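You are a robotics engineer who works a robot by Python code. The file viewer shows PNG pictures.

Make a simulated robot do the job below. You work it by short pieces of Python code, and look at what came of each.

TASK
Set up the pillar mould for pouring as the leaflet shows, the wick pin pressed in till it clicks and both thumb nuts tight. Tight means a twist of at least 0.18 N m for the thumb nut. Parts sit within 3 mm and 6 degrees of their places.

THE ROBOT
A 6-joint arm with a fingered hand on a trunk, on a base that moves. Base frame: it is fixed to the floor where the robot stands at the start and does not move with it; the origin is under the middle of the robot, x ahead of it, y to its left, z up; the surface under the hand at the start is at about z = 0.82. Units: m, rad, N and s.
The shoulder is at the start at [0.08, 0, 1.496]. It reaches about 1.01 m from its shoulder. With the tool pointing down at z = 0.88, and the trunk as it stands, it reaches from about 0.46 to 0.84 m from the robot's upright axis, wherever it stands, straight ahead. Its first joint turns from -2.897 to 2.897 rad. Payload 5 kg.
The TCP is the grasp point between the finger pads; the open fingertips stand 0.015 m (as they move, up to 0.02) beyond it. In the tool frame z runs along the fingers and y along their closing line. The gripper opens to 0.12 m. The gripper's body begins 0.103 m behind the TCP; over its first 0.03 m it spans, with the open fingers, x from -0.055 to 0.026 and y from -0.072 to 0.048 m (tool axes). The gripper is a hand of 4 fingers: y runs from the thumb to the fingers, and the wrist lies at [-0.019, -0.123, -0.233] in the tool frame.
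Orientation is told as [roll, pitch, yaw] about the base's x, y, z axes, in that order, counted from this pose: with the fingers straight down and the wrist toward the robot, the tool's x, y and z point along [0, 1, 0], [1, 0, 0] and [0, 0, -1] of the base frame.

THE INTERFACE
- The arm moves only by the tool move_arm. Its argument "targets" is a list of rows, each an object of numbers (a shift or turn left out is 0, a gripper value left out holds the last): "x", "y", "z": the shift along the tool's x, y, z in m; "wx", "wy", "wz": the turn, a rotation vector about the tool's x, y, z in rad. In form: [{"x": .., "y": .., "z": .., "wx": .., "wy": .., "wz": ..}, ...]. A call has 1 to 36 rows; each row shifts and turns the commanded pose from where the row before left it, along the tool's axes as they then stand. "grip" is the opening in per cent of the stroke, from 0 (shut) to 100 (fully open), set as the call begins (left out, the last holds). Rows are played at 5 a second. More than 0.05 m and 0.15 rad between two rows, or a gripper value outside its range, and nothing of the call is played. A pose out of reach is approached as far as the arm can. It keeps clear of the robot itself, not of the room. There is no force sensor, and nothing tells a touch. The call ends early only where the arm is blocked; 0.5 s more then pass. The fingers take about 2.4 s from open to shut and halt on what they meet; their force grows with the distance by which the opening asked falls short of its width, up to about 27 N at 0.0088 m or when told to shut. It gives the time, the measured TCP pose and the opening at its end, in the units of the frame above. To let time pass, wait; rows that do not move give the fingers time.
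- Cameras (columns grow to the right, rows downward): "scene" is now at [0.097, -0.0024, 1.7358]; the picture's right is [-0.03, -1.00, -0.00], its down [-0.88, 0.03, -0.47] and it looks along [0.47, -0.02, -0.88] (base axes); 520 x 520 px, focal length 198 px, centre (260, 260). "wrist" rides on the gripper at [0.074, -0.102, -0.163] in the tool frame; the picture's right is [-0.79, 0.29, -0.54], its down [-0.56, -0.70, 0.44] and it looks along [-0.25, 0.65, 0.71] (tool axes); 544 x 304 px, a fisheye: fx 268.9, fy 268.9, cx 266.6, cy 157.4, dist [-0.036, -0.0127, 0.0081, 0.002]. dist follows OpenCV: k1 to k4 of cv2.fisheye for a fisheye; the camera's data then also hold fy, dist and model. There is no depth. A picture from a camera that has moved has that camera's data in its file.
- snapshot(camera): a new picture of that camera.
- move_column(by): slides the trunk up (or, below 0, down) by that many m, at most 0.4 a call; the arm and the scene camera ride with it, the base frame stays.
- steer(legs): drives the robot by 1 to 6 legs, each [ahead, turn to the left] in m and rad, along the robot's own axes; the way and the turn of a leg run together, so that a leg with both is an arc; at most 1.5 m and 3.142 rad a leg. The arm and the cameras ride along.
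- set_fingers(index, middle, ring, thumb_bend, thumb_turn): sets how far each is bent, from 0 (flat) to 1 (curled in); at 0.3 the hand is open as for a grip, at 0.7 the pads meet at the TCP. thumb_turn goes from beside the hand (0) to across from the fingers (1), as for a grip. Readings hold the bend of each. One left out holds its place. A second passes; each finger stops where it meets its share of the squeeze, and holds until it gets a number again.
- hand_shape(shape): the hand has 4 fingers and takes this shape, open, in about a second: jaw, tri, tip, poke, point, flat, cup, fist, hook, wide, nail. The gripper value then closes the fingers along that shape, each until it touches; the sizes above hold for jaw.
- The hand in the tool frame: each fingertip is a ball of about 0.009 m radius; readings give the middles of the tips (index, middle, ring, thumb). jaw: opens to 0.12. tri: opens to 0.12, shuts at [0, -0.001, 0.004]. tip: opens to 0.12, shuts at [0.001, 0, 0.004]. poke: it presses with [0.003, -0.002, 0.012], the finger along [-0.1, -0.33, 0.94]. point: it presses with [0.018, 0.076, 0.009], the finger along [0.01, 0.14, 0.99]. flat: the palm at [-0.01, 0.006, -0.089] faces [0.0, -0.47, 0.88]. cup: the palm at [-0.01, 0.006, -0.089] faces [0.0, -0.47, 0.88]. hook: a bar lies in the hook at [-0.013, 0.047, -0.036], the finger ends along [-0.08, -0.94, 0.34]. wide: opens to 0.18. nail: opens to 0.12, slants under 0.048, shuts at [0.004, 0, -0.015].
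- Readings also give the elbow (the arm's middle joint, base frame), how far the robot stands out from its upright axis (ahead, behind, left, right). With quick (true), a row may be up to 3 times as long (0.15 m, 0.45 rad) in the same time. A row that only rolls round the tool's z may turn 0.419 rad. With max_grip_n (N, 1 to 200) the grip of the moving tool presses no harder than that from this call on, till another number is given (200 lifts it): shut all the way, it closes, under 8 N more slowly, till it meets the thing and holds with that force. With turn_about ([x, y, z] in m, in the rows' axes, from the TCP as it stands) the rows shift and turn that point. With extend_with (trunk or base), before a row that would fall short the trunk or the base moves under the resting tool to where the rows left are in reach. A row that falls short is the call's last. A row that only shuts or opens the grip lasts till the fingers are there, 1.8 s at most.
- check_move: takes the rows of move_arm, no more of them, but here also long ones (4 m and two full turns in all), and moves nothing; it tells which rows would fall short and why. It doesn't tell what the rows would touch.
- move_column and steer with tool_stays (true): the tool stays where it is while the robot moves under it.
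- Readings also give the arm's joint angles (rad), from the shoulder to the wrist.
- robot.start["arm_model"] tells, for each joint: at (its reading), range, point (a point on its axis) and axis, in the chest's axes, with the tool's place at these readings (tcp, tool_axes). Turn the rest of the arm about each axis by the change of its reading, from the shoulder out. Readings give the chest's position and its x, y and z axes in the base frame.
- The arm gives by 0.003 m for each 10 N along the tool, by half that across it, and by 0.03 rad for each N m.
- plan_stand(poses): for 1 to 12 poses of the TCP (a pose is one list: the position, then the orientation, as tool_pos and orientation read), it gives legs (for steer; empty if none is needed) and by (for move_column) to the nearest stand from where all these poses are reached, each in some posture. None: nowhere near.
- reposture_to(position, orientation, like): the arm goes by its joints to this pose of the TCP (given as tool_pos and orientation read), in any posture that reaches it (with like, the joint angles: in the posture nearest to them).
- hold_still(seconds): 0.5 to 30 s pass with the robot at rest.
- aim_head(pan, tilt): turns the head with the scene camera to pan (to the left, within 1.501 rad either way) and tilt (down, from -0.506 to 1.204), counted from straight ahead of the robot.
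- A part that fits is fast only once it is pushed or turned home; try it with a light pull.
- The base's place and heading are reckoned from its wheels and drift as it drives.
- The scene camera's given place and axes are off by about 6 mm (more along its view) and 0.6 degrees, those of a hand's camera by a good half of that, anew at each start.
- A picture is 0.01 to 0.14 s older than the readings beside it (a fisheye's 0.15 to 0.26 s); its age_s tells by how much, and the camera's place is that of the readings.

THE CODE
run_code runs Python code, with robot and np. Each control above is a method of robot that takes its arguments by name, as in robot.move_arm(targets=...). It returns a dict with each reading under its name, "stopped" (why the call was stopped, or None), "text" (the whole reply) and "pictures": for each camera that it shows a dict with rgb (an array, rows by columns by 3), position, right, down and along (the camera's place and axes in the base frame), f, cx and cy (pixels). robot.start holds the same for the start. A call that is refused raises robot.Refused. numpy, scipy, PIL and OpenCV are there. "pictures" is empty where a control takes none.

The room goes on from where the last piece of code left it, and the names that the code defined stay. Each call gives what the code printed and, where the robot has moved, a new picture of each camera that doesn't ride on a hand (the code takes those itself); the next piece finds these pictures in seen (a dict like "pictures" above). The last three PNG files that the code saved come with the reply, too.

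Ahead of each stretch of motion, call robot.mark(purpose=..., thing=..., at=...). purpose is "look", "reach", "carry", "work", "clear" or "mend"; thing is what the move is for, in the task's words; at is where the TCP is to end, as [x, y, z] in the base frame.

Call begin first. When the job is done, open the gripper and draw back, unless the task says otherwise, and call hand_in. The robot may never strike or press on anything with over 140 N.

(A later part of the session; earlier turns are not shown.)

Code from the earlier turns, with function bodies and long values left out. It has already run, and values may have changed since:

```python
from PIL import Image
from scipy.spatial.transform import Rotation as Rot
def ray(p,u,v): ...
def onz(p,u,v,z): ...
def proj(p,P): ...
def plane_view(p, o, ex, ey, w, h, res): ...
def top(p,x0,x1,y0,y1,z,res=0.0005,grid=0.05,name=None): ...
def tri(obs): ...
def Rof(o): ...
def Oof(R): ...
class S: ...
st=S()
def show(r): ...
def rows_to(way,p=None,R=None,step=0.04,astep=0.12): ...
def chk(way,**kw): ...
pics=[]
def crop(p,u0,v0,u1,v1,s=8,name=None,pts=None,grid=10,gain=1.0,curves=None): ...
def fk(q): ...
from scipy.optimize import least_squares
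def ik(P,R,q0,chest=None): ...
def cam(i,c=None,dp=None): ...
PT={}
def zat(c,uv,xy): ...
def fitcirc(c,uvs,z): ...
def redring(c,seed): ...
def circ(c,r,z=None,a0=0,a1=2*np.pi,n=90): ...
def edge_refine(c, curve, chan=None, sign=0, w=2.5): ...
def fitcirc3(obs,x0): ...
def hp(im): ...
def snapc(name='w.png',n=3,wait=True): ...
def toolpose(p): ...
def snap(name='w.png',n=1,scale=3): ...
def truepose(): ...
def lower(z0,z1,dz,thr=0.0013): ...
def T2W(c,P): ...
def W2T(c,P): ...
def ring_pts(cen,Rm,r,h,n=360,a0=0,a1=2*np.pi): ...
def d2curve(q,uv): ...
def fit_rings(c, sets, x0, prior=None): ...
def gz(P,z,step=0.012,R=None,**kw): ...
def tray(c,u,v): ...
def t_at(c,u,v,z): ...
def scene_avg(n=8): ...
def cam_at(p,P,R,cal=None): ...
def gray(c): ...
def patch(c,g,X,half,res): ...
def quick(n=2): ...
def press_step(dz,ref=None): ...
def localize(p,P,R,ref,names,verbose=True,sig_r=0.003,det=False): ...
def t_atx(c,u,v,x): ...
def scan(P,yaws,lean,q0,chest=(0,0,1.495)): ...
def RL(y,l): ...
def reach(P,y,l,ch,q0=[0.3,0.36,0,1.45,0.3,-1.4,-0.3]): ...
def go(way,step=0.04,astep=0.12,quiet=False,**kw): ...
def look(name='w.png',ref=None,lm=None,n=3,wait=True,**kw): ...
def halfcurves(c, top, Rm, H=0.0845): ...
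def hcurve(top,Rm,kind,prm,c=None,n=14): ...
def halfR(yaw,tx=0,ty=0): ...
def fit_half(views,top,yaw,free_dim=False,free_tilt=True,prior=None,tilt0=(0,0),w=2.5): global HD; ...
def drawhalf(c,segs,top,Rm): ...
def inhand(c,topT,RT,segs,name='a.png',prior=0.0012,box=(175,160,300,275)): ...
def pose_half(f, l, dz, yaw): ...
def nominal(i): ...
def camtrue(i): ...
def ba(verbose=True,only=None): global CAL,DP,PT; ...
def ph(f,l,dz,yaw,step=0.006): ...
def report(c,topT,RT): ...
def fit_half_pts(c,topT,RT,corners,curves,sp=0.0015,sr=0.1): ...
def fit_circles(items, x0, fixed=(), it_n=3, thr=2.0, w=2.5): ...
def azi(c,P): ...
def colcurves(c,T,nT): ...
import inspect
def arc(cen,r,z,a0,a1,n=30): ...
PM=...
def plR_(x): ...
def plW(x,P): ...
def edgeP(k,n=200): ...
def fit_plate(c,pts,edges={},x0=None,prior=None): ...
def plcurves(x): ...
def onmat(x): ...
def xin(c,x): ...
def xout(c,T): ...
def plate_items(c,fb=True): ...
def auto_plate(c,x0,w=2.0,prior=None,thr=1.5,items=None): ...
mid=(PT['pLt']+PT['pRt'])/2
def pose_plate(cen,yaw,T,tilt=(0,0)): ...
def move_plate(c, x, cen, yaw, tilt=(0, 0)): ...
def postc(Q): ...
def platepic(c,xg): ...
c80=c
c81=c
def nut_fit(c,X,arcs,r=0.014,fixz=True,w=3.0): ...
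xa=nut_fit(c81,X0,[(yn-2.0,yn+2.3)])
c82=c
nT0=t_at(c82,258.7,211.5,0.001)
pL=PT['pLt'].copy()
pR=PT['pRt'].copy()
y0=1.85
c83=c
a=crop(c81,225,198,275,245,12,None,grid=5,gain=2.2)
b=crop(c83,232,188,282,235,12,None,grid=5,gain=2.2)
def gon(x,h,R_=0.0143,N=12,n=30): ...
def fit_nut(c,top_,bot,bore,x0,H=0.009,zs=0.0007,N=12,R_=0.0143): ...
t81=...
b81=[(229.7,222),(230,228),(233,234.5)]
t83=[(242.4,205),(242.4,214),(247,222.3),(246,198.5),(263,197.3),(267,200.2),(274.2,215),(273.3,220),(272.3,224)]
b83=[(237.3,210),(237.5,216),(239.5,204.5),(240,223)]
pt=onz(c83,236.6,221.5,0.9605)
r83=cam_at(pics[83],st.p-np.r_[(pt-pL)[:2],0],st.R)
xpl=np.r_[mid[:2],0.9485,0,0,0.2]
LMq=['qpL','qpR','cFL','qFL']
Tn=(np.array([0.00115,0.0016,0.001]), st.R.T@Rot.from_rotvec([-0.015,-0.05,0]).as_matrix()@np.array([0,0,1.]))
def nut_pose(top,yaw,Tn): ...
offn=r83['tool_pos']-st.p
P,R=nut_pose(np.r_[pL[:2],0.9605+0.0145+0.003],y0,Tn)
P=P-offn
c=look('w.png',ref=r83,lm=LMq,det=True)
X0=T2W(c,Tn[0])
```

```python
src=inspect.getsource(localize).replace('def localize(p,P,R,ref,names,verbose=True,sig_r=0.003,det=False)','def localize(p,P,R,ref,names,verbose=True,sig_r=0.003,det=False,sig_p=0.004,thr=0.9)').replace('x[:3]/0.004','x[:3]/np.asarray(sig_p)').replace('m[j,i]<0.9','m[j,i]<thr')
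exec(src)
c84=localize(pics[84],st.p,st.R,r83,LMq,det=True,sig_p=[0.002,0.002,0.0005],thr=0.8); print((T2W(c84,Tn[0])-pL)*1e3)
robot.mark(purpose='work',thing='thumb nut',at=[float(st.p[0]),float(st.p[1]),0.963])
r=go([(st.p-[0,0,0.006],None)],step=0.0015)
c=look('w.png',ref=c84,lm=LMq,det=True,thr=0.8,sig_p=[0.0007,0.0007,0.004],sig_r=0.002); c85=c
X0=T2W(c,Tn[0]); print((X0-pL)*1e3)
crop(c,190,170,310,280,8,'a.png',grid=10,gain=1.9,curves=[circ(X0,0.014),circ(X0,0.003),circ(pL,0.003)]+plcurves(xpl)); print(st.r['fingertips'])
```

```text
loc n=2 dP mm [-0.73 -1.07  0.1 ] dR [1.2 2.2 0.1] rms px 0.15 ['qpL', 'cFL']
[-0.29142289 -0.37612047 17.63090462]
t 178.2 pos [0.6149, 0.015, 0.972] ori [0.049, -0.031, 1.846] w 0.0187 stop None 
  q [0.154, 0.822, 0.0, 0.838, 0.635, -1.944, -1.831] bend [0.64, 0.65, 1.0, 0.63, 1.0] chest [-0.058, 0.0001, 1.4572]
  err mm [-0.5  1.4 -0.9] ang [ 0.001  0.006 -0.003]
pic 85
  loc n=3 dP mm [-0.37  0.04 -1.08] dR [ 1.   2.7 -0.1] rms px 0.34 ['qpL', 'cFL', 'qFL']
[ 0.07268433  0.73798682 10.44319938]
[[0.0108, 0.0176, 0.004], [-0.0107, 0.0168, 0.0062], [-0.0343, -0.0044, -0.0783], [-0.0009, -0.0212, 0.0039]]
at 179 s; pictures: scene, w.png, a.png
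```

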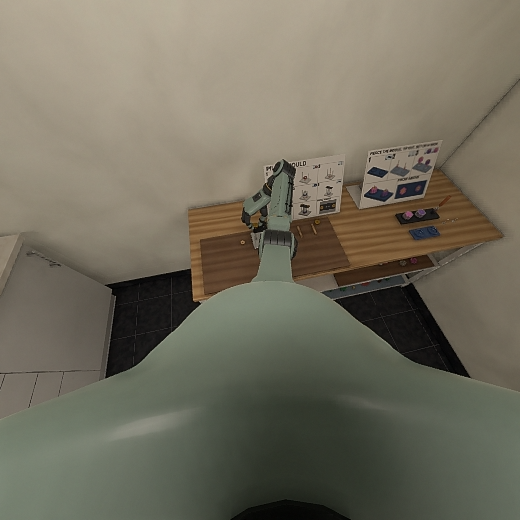

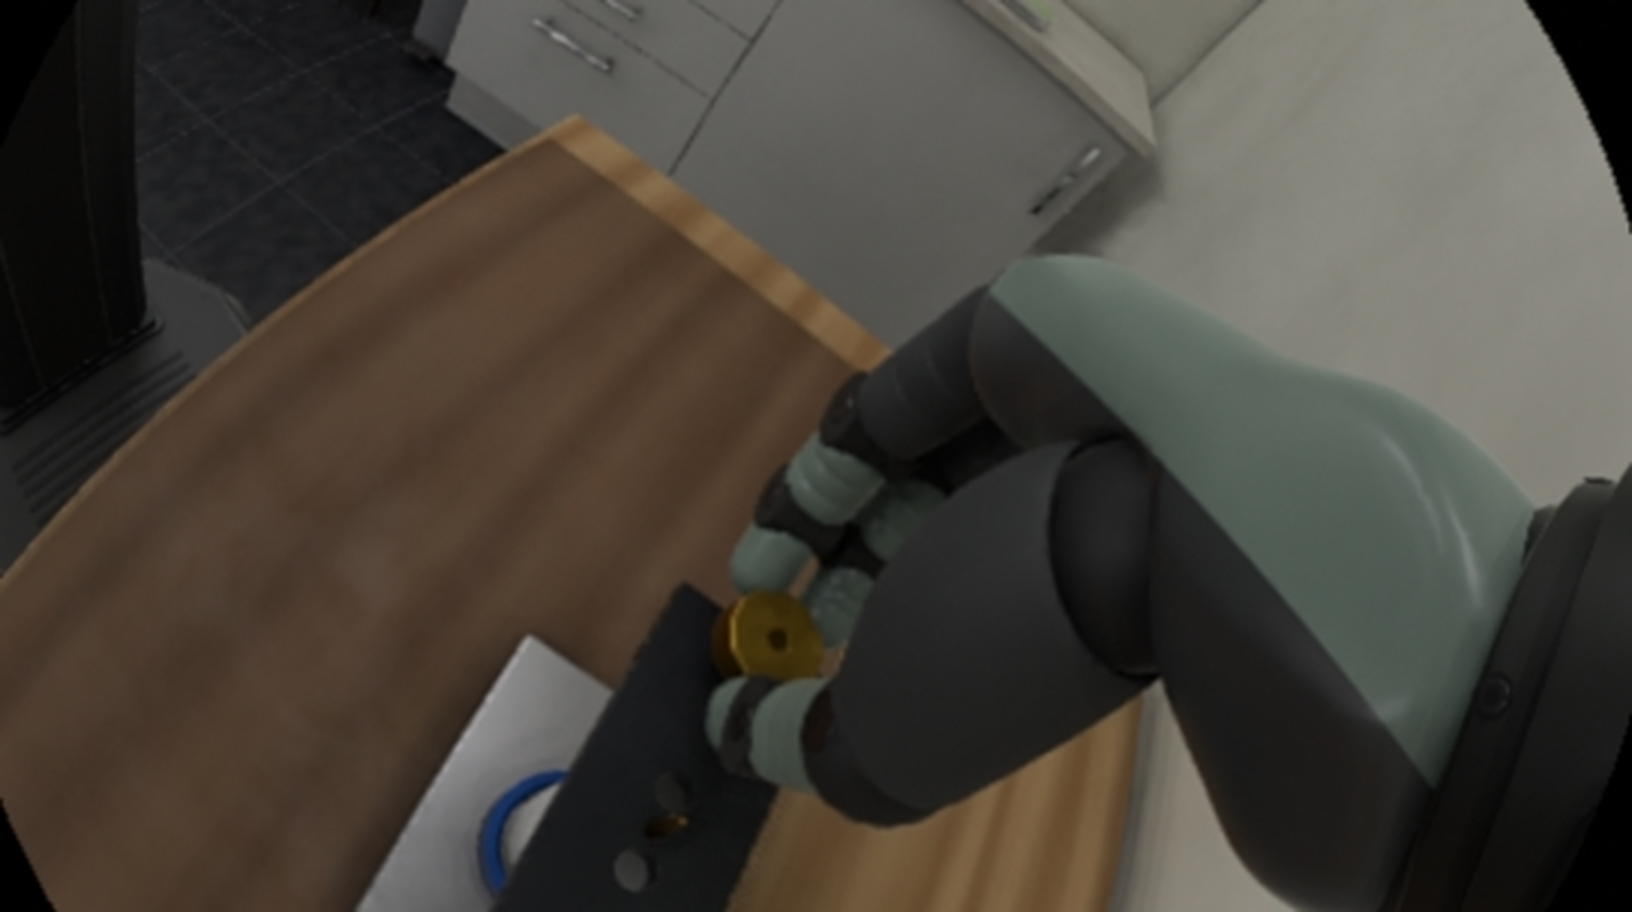

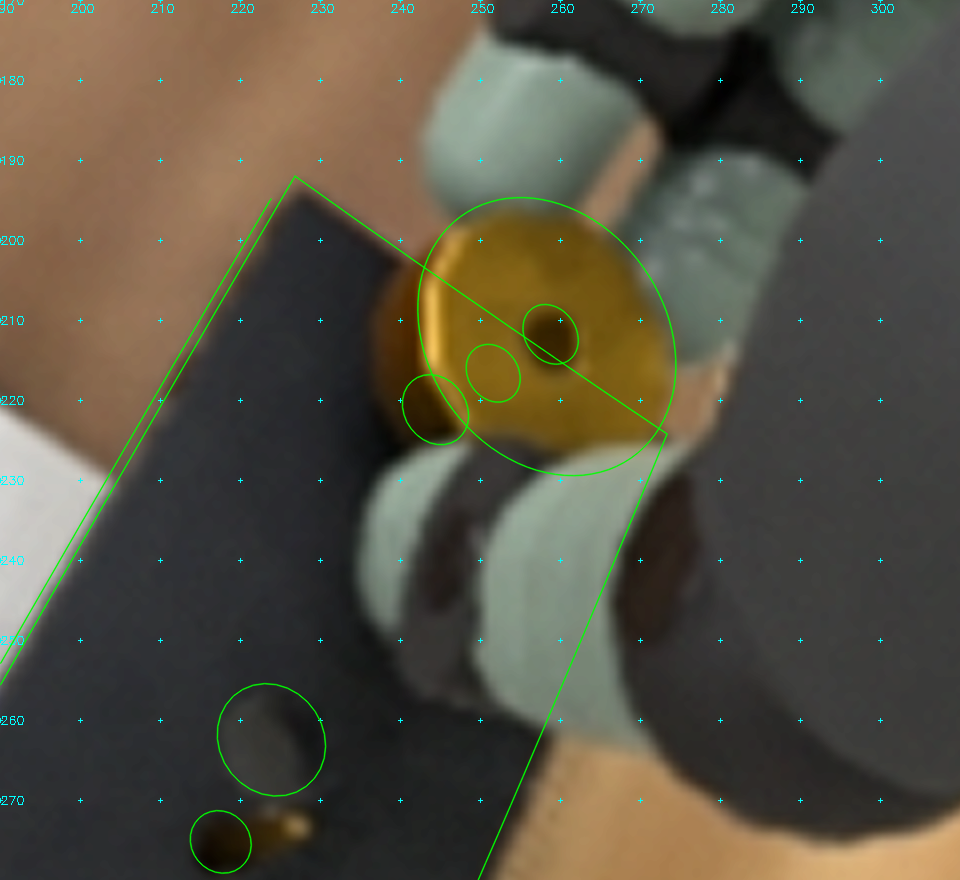

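```python
def bore(c,uv0):
    # centre of the dark bore
    im=c['rgb'].astype(float)@np.array([0.6,0.4,0]); u0,v0=int(round(uv0[0])),int(round(uv0[1]))
    for it in range(2):
        U,V=np.meshgrid(np.arange(u0-6,u0+7),np.arange(v0-6,v0+7)); p=im[V,U]; rr=np.hypot(U-u0,V-v0)
        ref=np.median(p[(rr>5)&(rr<6.6)]); w=np.clip((ref*0.8-p)/(ref*0.3),0,1)*(rr<5.6)
        u,v=(w*U).sum()/w.sum(),(w*V).sum()/w.sum(); u0,v0=int(round(u)),int(round(v))
    return np.array([u,v])
for cc in (c82,c83,c84,c85): print(np.round(bore(cc,(259,212)),2))
r=go([(st.p-[0,0,0.0025]+[0,-0.0004,0],None)],step=0.00125)
c=look('w.png',ref=c84,lm=LMq[:3],det=True,thr=0.8,sig_p=[0.0007,0.0007,0.004],sig_r=0.002); c86=c
X0=T2W(c,Tn[0]); print((X0-pL)*1e3,bore(c,(259,212)))
crop(c,190,170,310,280,8,'a.png',grid=10,gain=1.9,curves=[circ(X0,0.014),circ(X0,0.003),circ(pL,0.003)]+plcurves(xpl)); print(st.r['fingertips'])
```

```text
[258.78 211.57]
[259.  211.6]
[259.35 211.84]
[258.83 212.6 ]
t 179.9 pos [0.6151, 0.0145, 0.9706] ori [0.051, -0.03, 1.847] w 0.0187 stop None 
  q [0.155, 0.824, 0.0, 0.829, 0.634, -1.939, -1.836] bend [0.64, 0.65, 1.0, 0.63, 1.0] chest [-0.0582, 0.0002, 1.4572]
  err mm [-0.3  1.3  0.2] ang [-0.     0.007 -0.002]
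pic 86
  loc n=2 dP mm [-0.57 -0.79  0.76] dR [0.5 1.7 0.1] rms px 0.22 ['qpL', 'cFL']
[-0.12169529 -0.4940368   9.78504818] [258.7995979  212.56339581]
[[0.0108, 0.0176, 0.004], [-0.0107, 0.0168, 0.0062], [-0.0343, -0.0044, -0.0783], [-0.0009, -0.0212, 0.0039]]
at 180 s; pictures: scene, w.png, a.png
```

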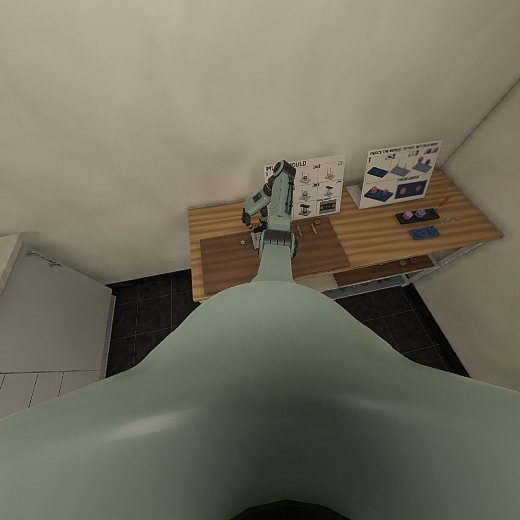

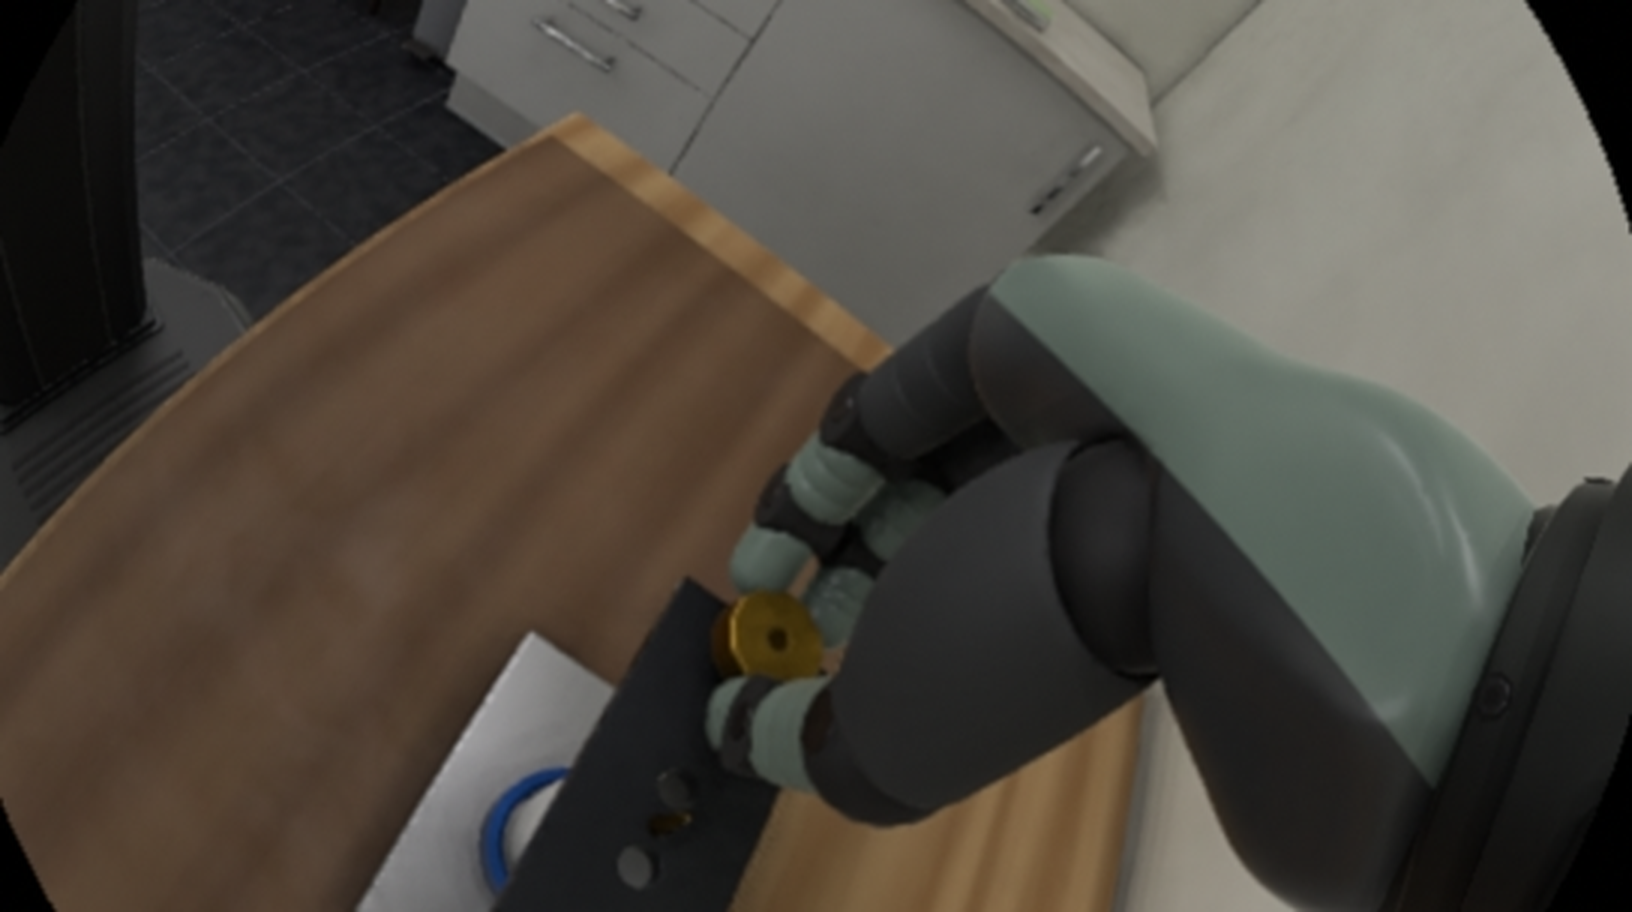

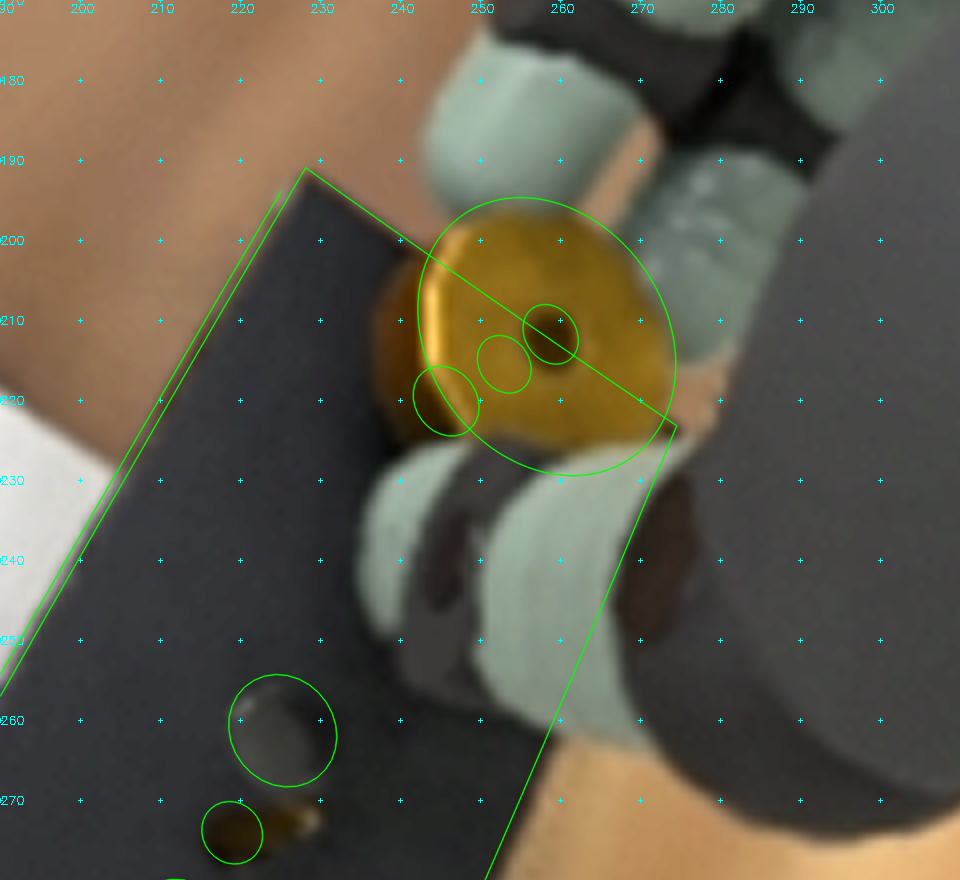

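```python
def lagz(i,iref,cref,lm=LMq):
    # lag of picture i relative to the reference, along z only
    Pr,Rr=pics[iref]['cmd']; P,R=pics[i]['cmd']
    dR=cref['tool_R']@Rr.T
    cc=localize(pics[i],P+(cref['tool_pos']-Pr),dR@R,cref,lm,thr=0.75,sig_p=[0.0002,0.0002,0.004],sig_r=0.0005,det=True); return cc
lagz(86,85,c85); lagz(85,84,c84)
r=go([(st.p-[0,0,0.0025],None)],step=0.00125)
c=look('w.png'); c87=lagz(87,86,c86); c=c87
X0=T2W(c,Tn[0]); print((X0-pL)*1e3,bore(c,(259,212)))
crop(c,190,170,310,280,8,'a.png',grid=10,gain=1.9,curves=[circ(X0,0.014),circ(X0,0.003),circ(pL,0.003)]+plcurves(xpl)); print(st.r['fingertips'])
```

```text
loc n=3 dP mm [ 0.01 -0.08 -0.03] dR [-0.  -0.   0.1] rms px 0.16 ['qpL', 'cFL', 'qFL']
  loc n=3 dP mm [0.13 0.17 0.5 ] dR [ 0.1  0.  -0.1] rms px 0.47 ['qpL', 'cFL', 'qFL']
t 181.1 pos [0.6146, 0.0147, 0.968] ori [0.052, -0.029, 1.846] w 0.0186 stop None 
  q [0.154, 0.822, 0.0, 0.826, 0.632, -1.934, -1.84] bend [0.64, 0.64, 1.0, 0.63, 1.0] chest [-0.0584, 0.0003, 1.4572]
  err mm [-0.8  1.5  0.1] ang [-0.001  0.008 -0.003]
pic 87
  loc n=3 dP mm [-0.26  0.18  0.67] dR [ 0.1 -0.  -0.1] rms px 0.30 ['qpL', 'cFL', 'qFL']
[-0.37979807 -0.31640743  7.95586772] [258.65732062 212.31553006]
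[[0.0107, 0.0188, 0.0048], [-0.0107, 0.0168, 0.0062], [-0.0343, -0.0044, -0.0783], [-0.0009, -0.0212, 0.0039]]
at 182 s; pictures: scene, w.png, a.png
```

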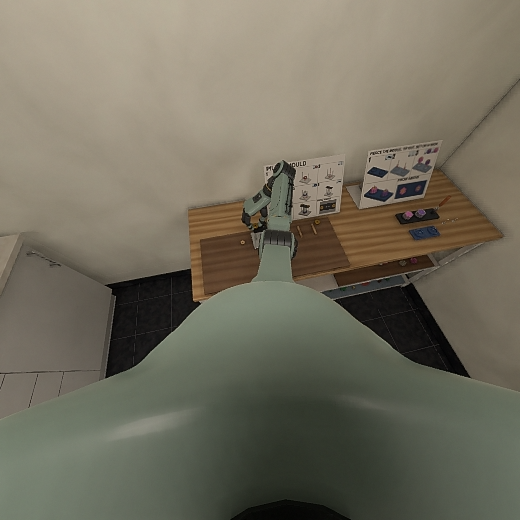

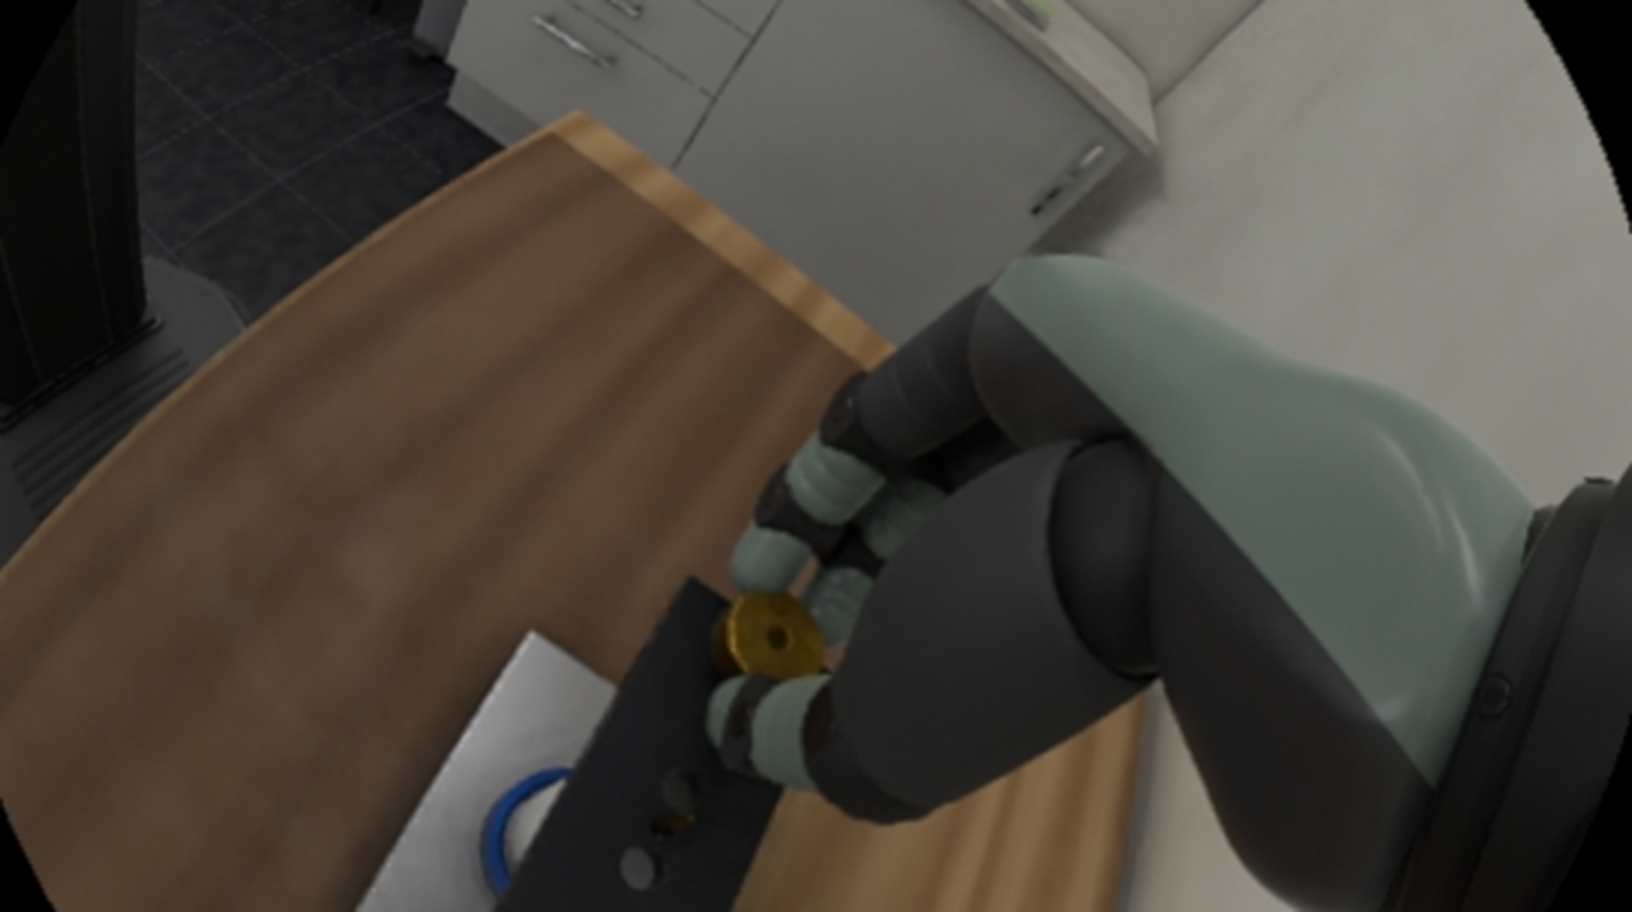

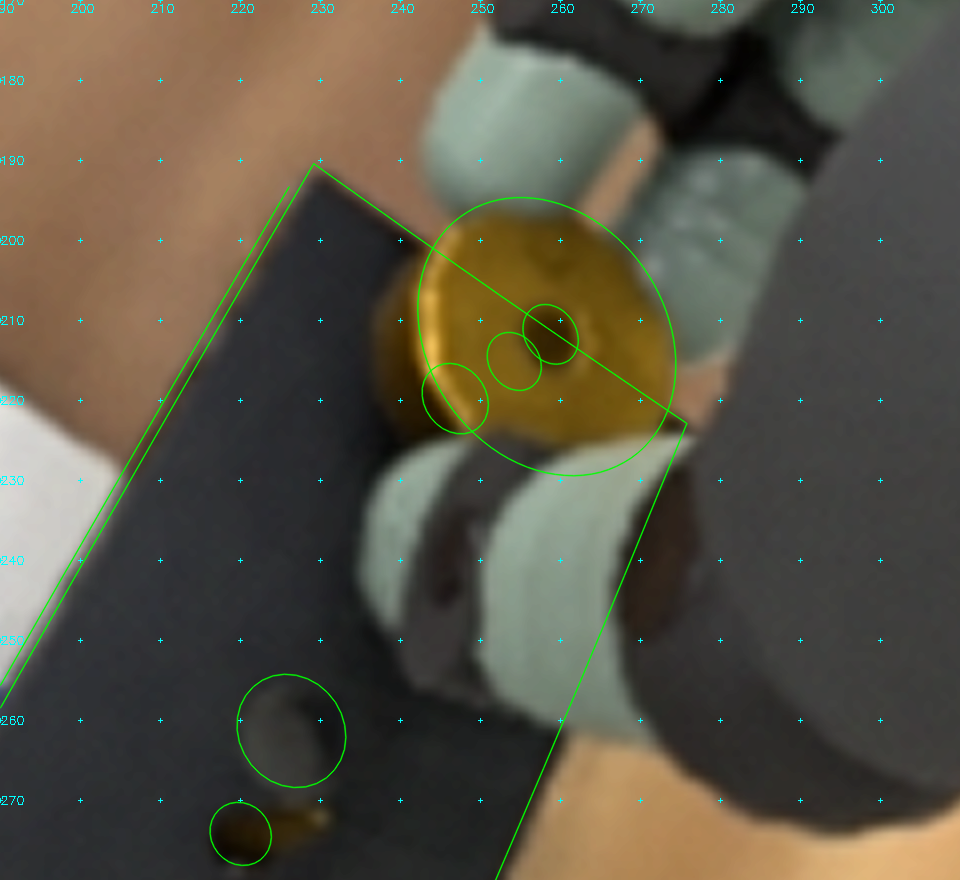

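```python
r=go([(st.p-[0,0,0.0015],None)],step=0.0015)
c=look('w.png'); c88=lagz(88,87,c87); c=c88
X0=T2W(c,Tn[0]); print((X0-pL)*1e3,bore(c,(259,212))); print(st.r['fingertips'])
```

```text
t 182.2 pos [0.6148, 0.0148, 0.9676] ori [0.052, -0.029, 1.846] w 0.0184 stop None 
  q [0.154, 0.822, 0.0, 0.822, 0.632, -1.932, -1.841] bend [0.64, 0.65, 1.0, 0.64, 1.0] chest [-0.0586, 0.0002, 1.4572]
  err mm [-0.6  1.6  1.2] ang [-0.001  0.008 -0.003]
pic 88
  loc n=3 dP mm [0.15 0.06 1.1 ] dR [-0.1 -0.  -0. ] rms px 0.28 ['qpL', 'cFL', 'qFL']
[-0.22656322 -0.25411166  7.55437073] [258.76294836 211.86882144]
[[0.0112, 0.0183, 0.004], [-0.0107, 0.0168, 0.0062], [-0.0343, -0.0044, -0.0783], [-0.0009, -0.0212, 0.0039]]
at 183 s; pictures: scene, w.png
```

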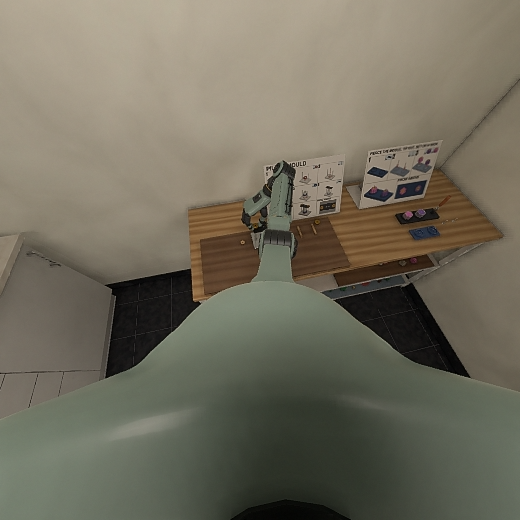

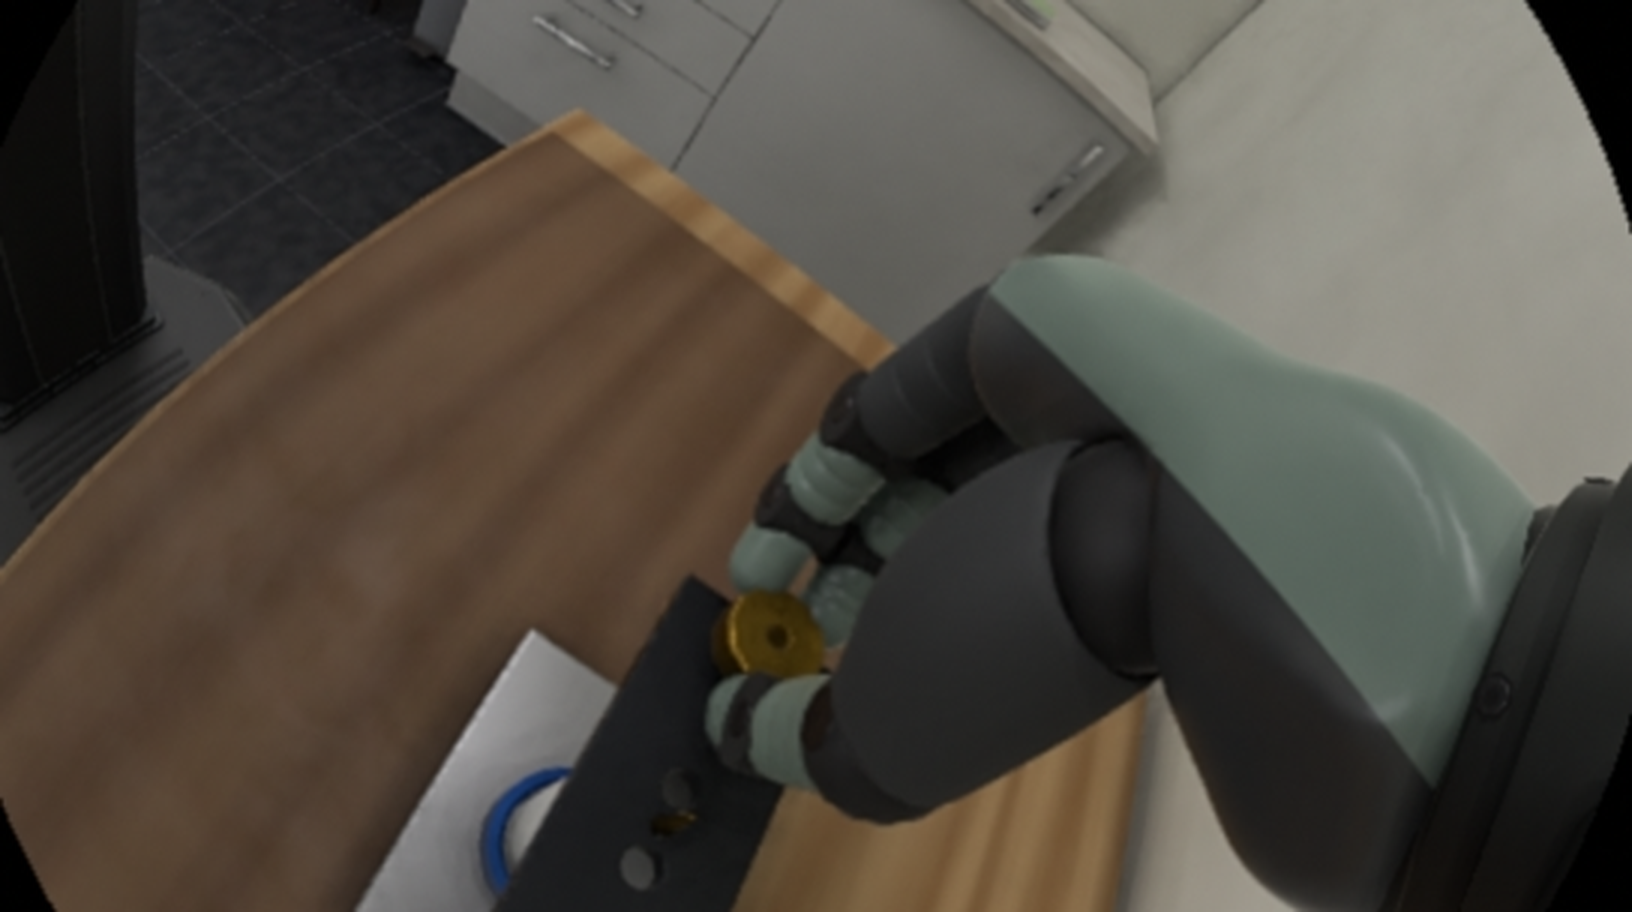

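```python
def turn_way(ax,dth,dz=0,da=0.14,shift=(0,0)):
    n=int(np.ceil(abs(dth)/da)); way=[]
    for i in range(1,n+1):
        Rz=Rot.from_rotvec([0,0,dth*i/n]).as_matrix()
        way.append((ax+Rz@(st.p-ax)+np.r_[shift,dz]*i/n,Rz@st.R))
    return way
axc=st.p+st.R@t_at(c88,258.8,212.2,0.001); print(axc, axc-pL)
for dth in (-3.5,-3.35,-3.2,-3.0):
    rows,_,_=rows_to(turn_way(axc,dth,shift=(0.0007,-0.0003)),astep=0.149)
    print(dth,len(rows),robot.check_move(targets=rows)['text'][:200])
```

```text
[0.61406632 0.01416649 0.96548331] [ 6.87323352e-04 -1.09619147e-05  5.00547862e-03]
-3.5 25 every row is in reach
fingertips at the last pose, as now bent (base frame): [[0.623, -0.002, 0.963], [0.601, 0.001, 0.961], [0.577, 0.027, 1.043], [0.615, 0.038, 0.961]]
-3.35 24 every row is in reach
fingertips at the last pose, as now bent (base frame): [[0.625, -0.001, 0.963], [0.603, -0.001, 0.961], [0.575, 0.021, 1.043], [0.611, 0.038, 0.961]]
-3.2 23 every row is in reach
fingertips at the last pose, as now bent (base frame): [[0.627, 0.001, 0.963], [0.606, -0.002, 0.961], [0.575, 0.015, 1.043], [0.608, 0.037, 0.962]]
-3.0 22 every row is in reach
fingertips at the last pose, as now bent (base frame): [[0.63, 0.004, 0.963], [0.61, -0.004, 0.961], [0.576, 0.008, 1.043], [0.604, 0.035, 0.961]]
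at 183 s; pictures: scene
```

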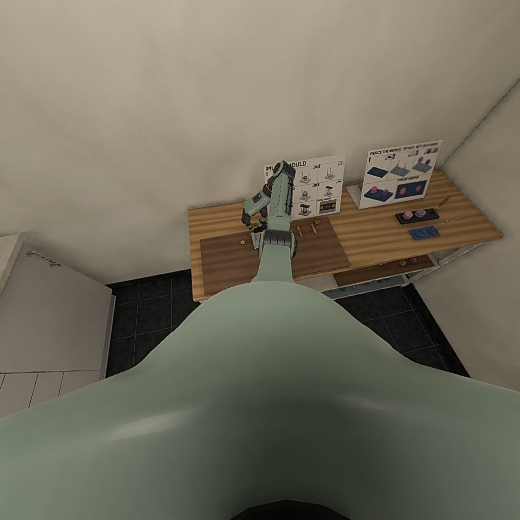

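```python
r=go(turn_way(axc,-1.65,shift=(0.0007,-0.0002)),astep=0.149); axc=axc+[0.0007,-0.0002,0]
c=look('w.png',ref=c80,lm=['cFL','pinb','qFL','qpL','cBL'],det=True,thr=0.8); c89=c
b=bore(c,(259,212)); print(b, (T2W(c,t_at(c,*b,0.001))-pL)*1e3, st.r['fingertips'])
crop(c,190,170,310,280,8,'a.png',grid=10,gain=1.9,curves=[circ(pL,0.003)]+plcurves(xpl));
```

```text
t 185.6 pos [0.6129, 0.0126, 0.9676] ori [0.046, -0.026, 0.2] w 0.0184 stop None 
  q [0.089, 0.288, 0.0, 1.749, 0.215, -1.4, -0.239] bend [0.64, 0.65, 1.0, 0.64, 1.0] chest [-0.0591, 0.0001, 1.4579]
  err mm [-0.8 -0.1  1.2] ang [0.002 0.003 0.001]
pic 89
  loc n=3 dP mm [-1.19 -0.24  0.97] dR [ 0.2  0.  -1.8] rms px 0.11 ['cFL', 'pinb', 'cBL']
[258.66148427 212.56006316] [-0.13309354 -0.51814068  5.9626992 ] [[0.0106, 0.0176, 0.005], [-0.0115, 0.0172, 0.0053], [-0.0343, -0.0044, -0.0783], [-0.0009, -0.0212, 0.0039]]
at 186 s; pictures: scene, w.png, a.png
```

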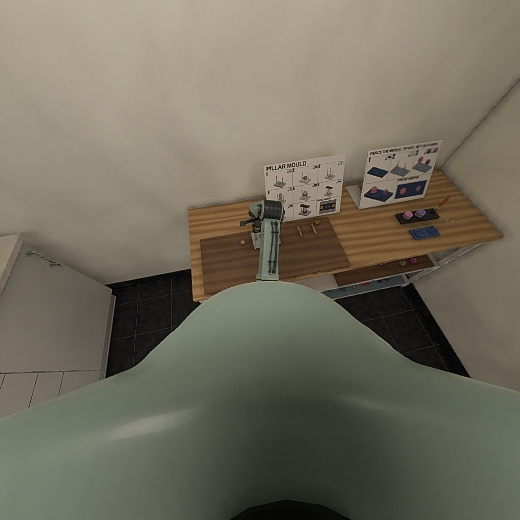

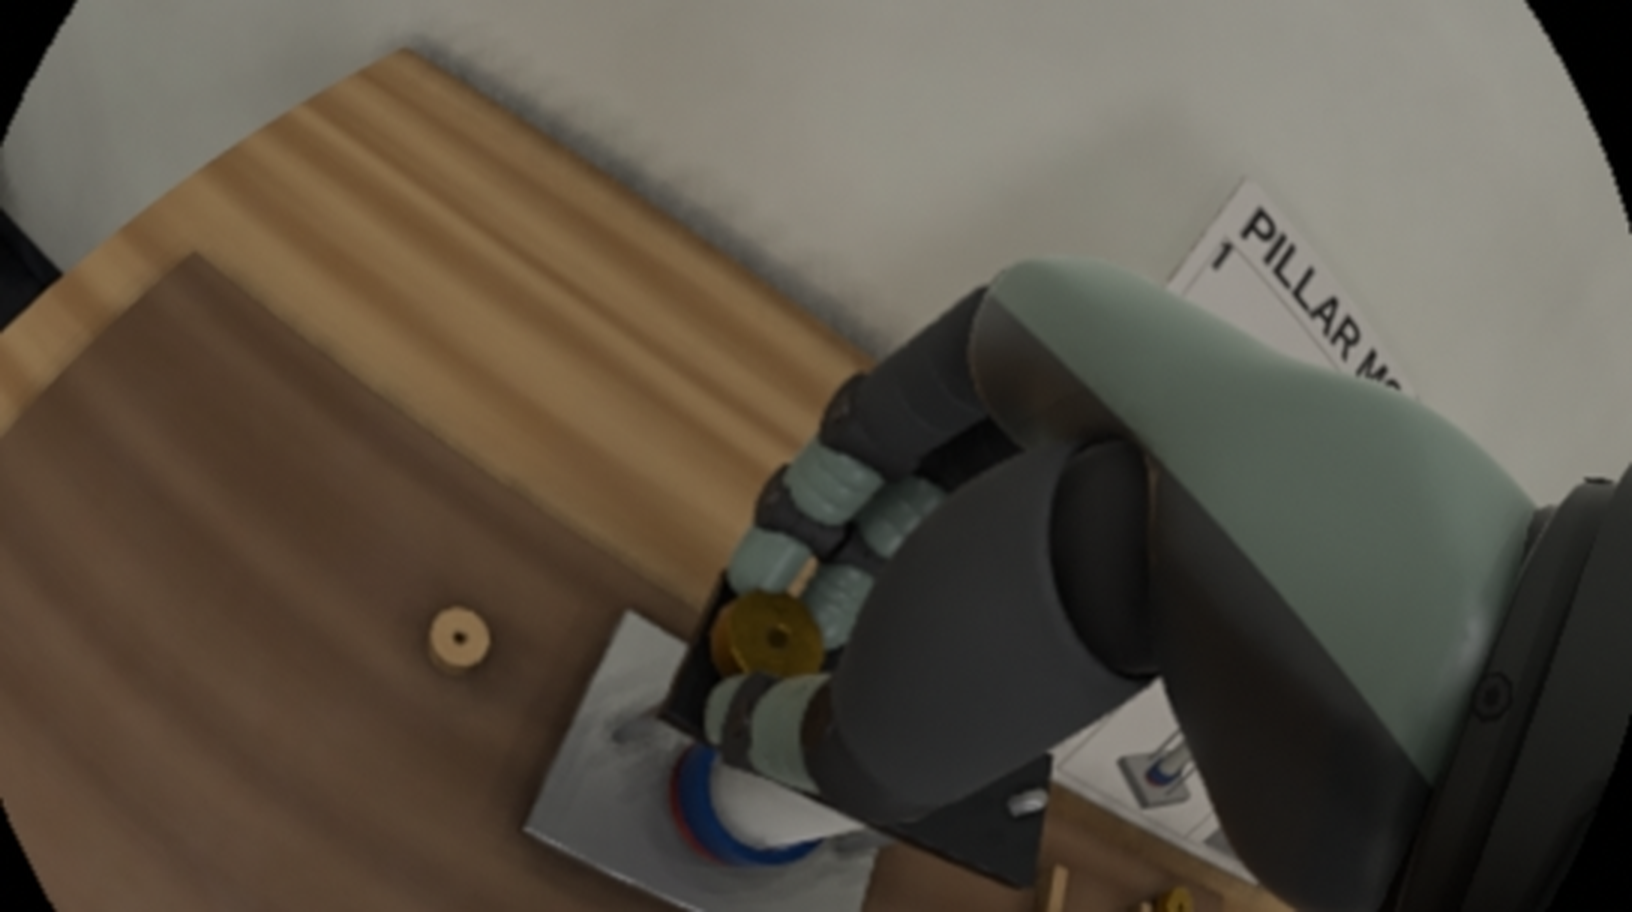

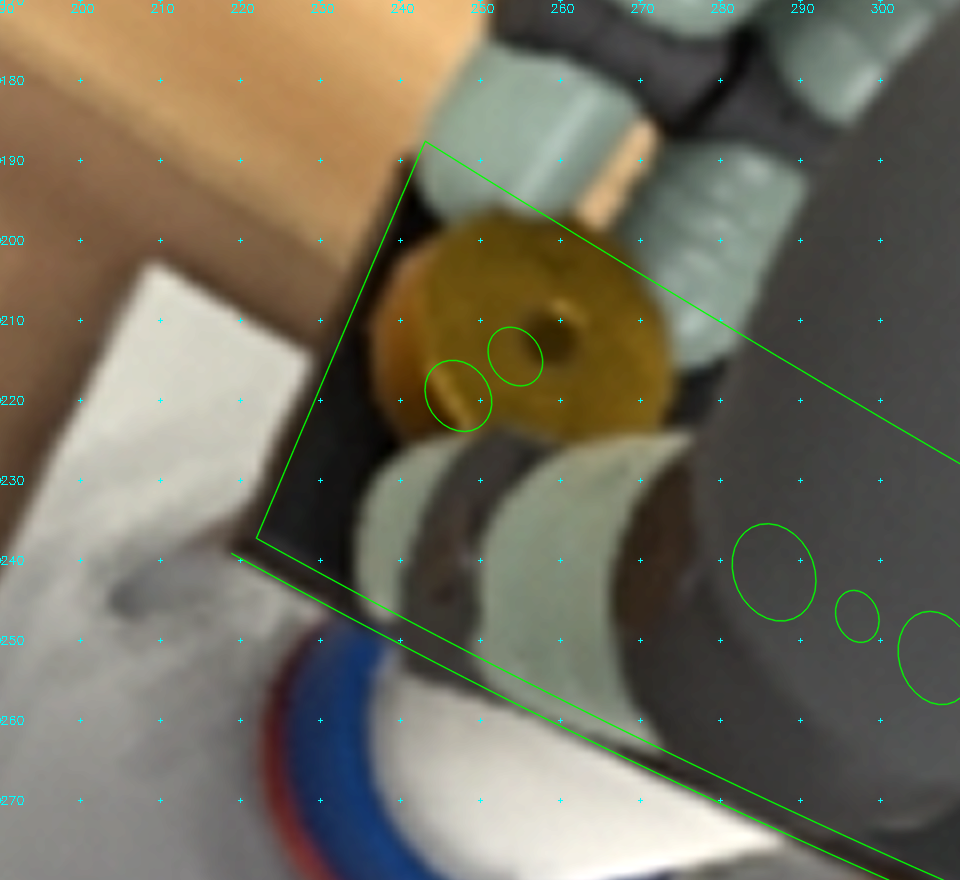

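```python
crop(c89,200,170,370,304,6,'a.png',grid=10,gain=2.2,curves=[circ(pL,0.003),circ(pR,0.003)]+plcurves(xpl),pts=[plW(xpl,PM[k]) for k in ('BR','FR')]+[PT['cBL']]);
crop(c89,320,240,370,304,14,'b.png',grid=5,gain=2.2);
```

```text
at 186 s; pictures: a.png, b.png
```

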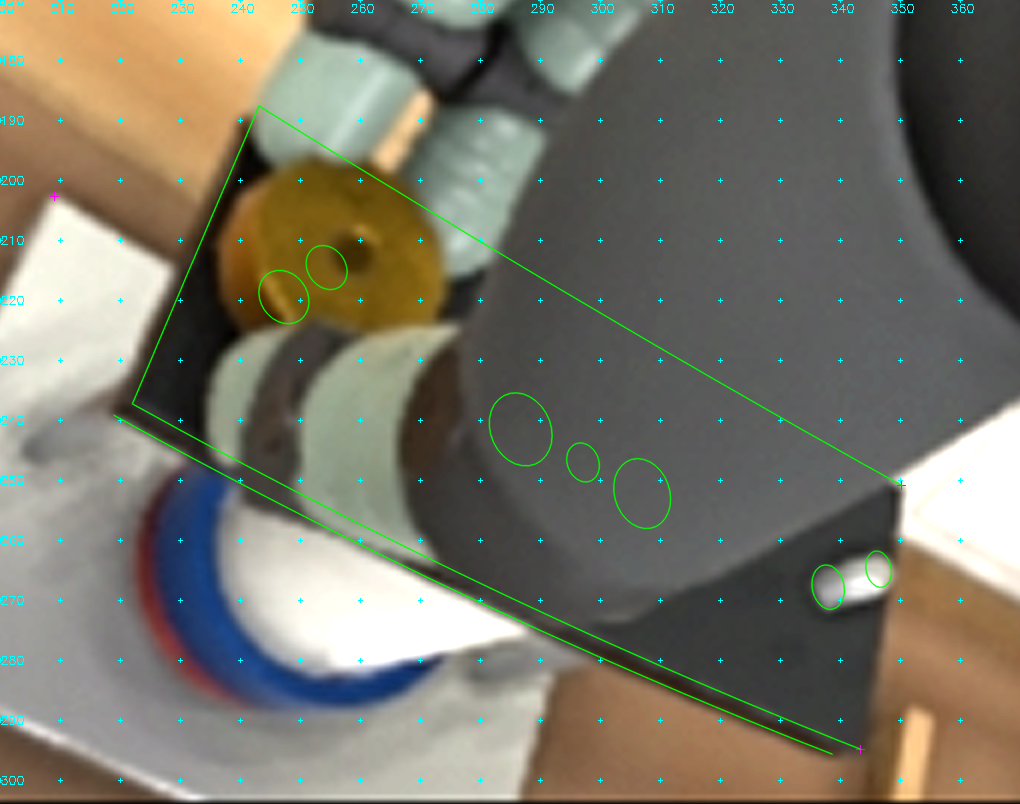

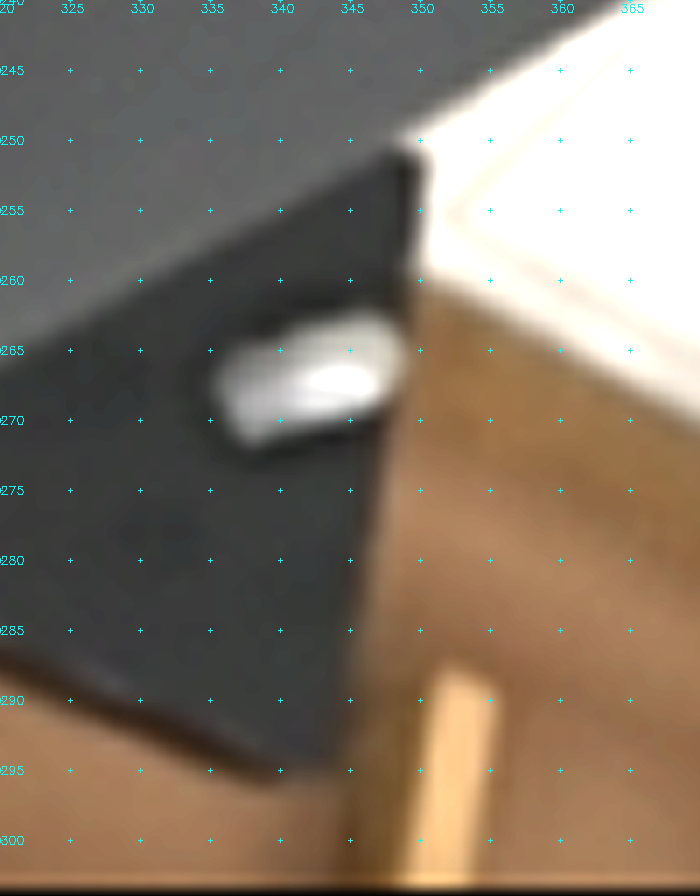

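```python
r=go(turn_way(axc,-1.85,dz=-0.0003),astep=0.149)
c=look('w.png'); c90=c
b=bore(c,(259,212)); print(b, (T2W(c,t_at(c,*b,0.001))-pL)*1e3, st.r['fingertips'])
crop(c,190,130,330,280,7,'a.png',grid=10,gain=1.9,curves=[circ(pL,0.003)]+plcurves(xpl));
```

```text
t 189.4 pos [0.6125, 0.0169, 0.9667] ori [0.04, -0.03, -1.649] w 0.0169 stop None 
  q [-0.251, 0.576, 0.0, 1.278, -0.709, -1.965, 1.669] bend [0.64, 0.65, 1.0, 0.64, 1.0] chest [-0.0595, 0.0, 1.4579]
  err mm [-1.3  1.6  0.6] ang [-0.001  0.004  0.002]
pic 90
[259.86098655 212.33632287] [ 0.50398464 -0.54036543  4.67914673] [[0.0115, 0.0181, 0.0037], [-0.0113, 0.0169, 0.0053], [-0.0343, -0.0044, -0.0783], [0.0007, -0.0207, 0.0047]]
at 190 s; pictures: scene, w.png, a.png
```

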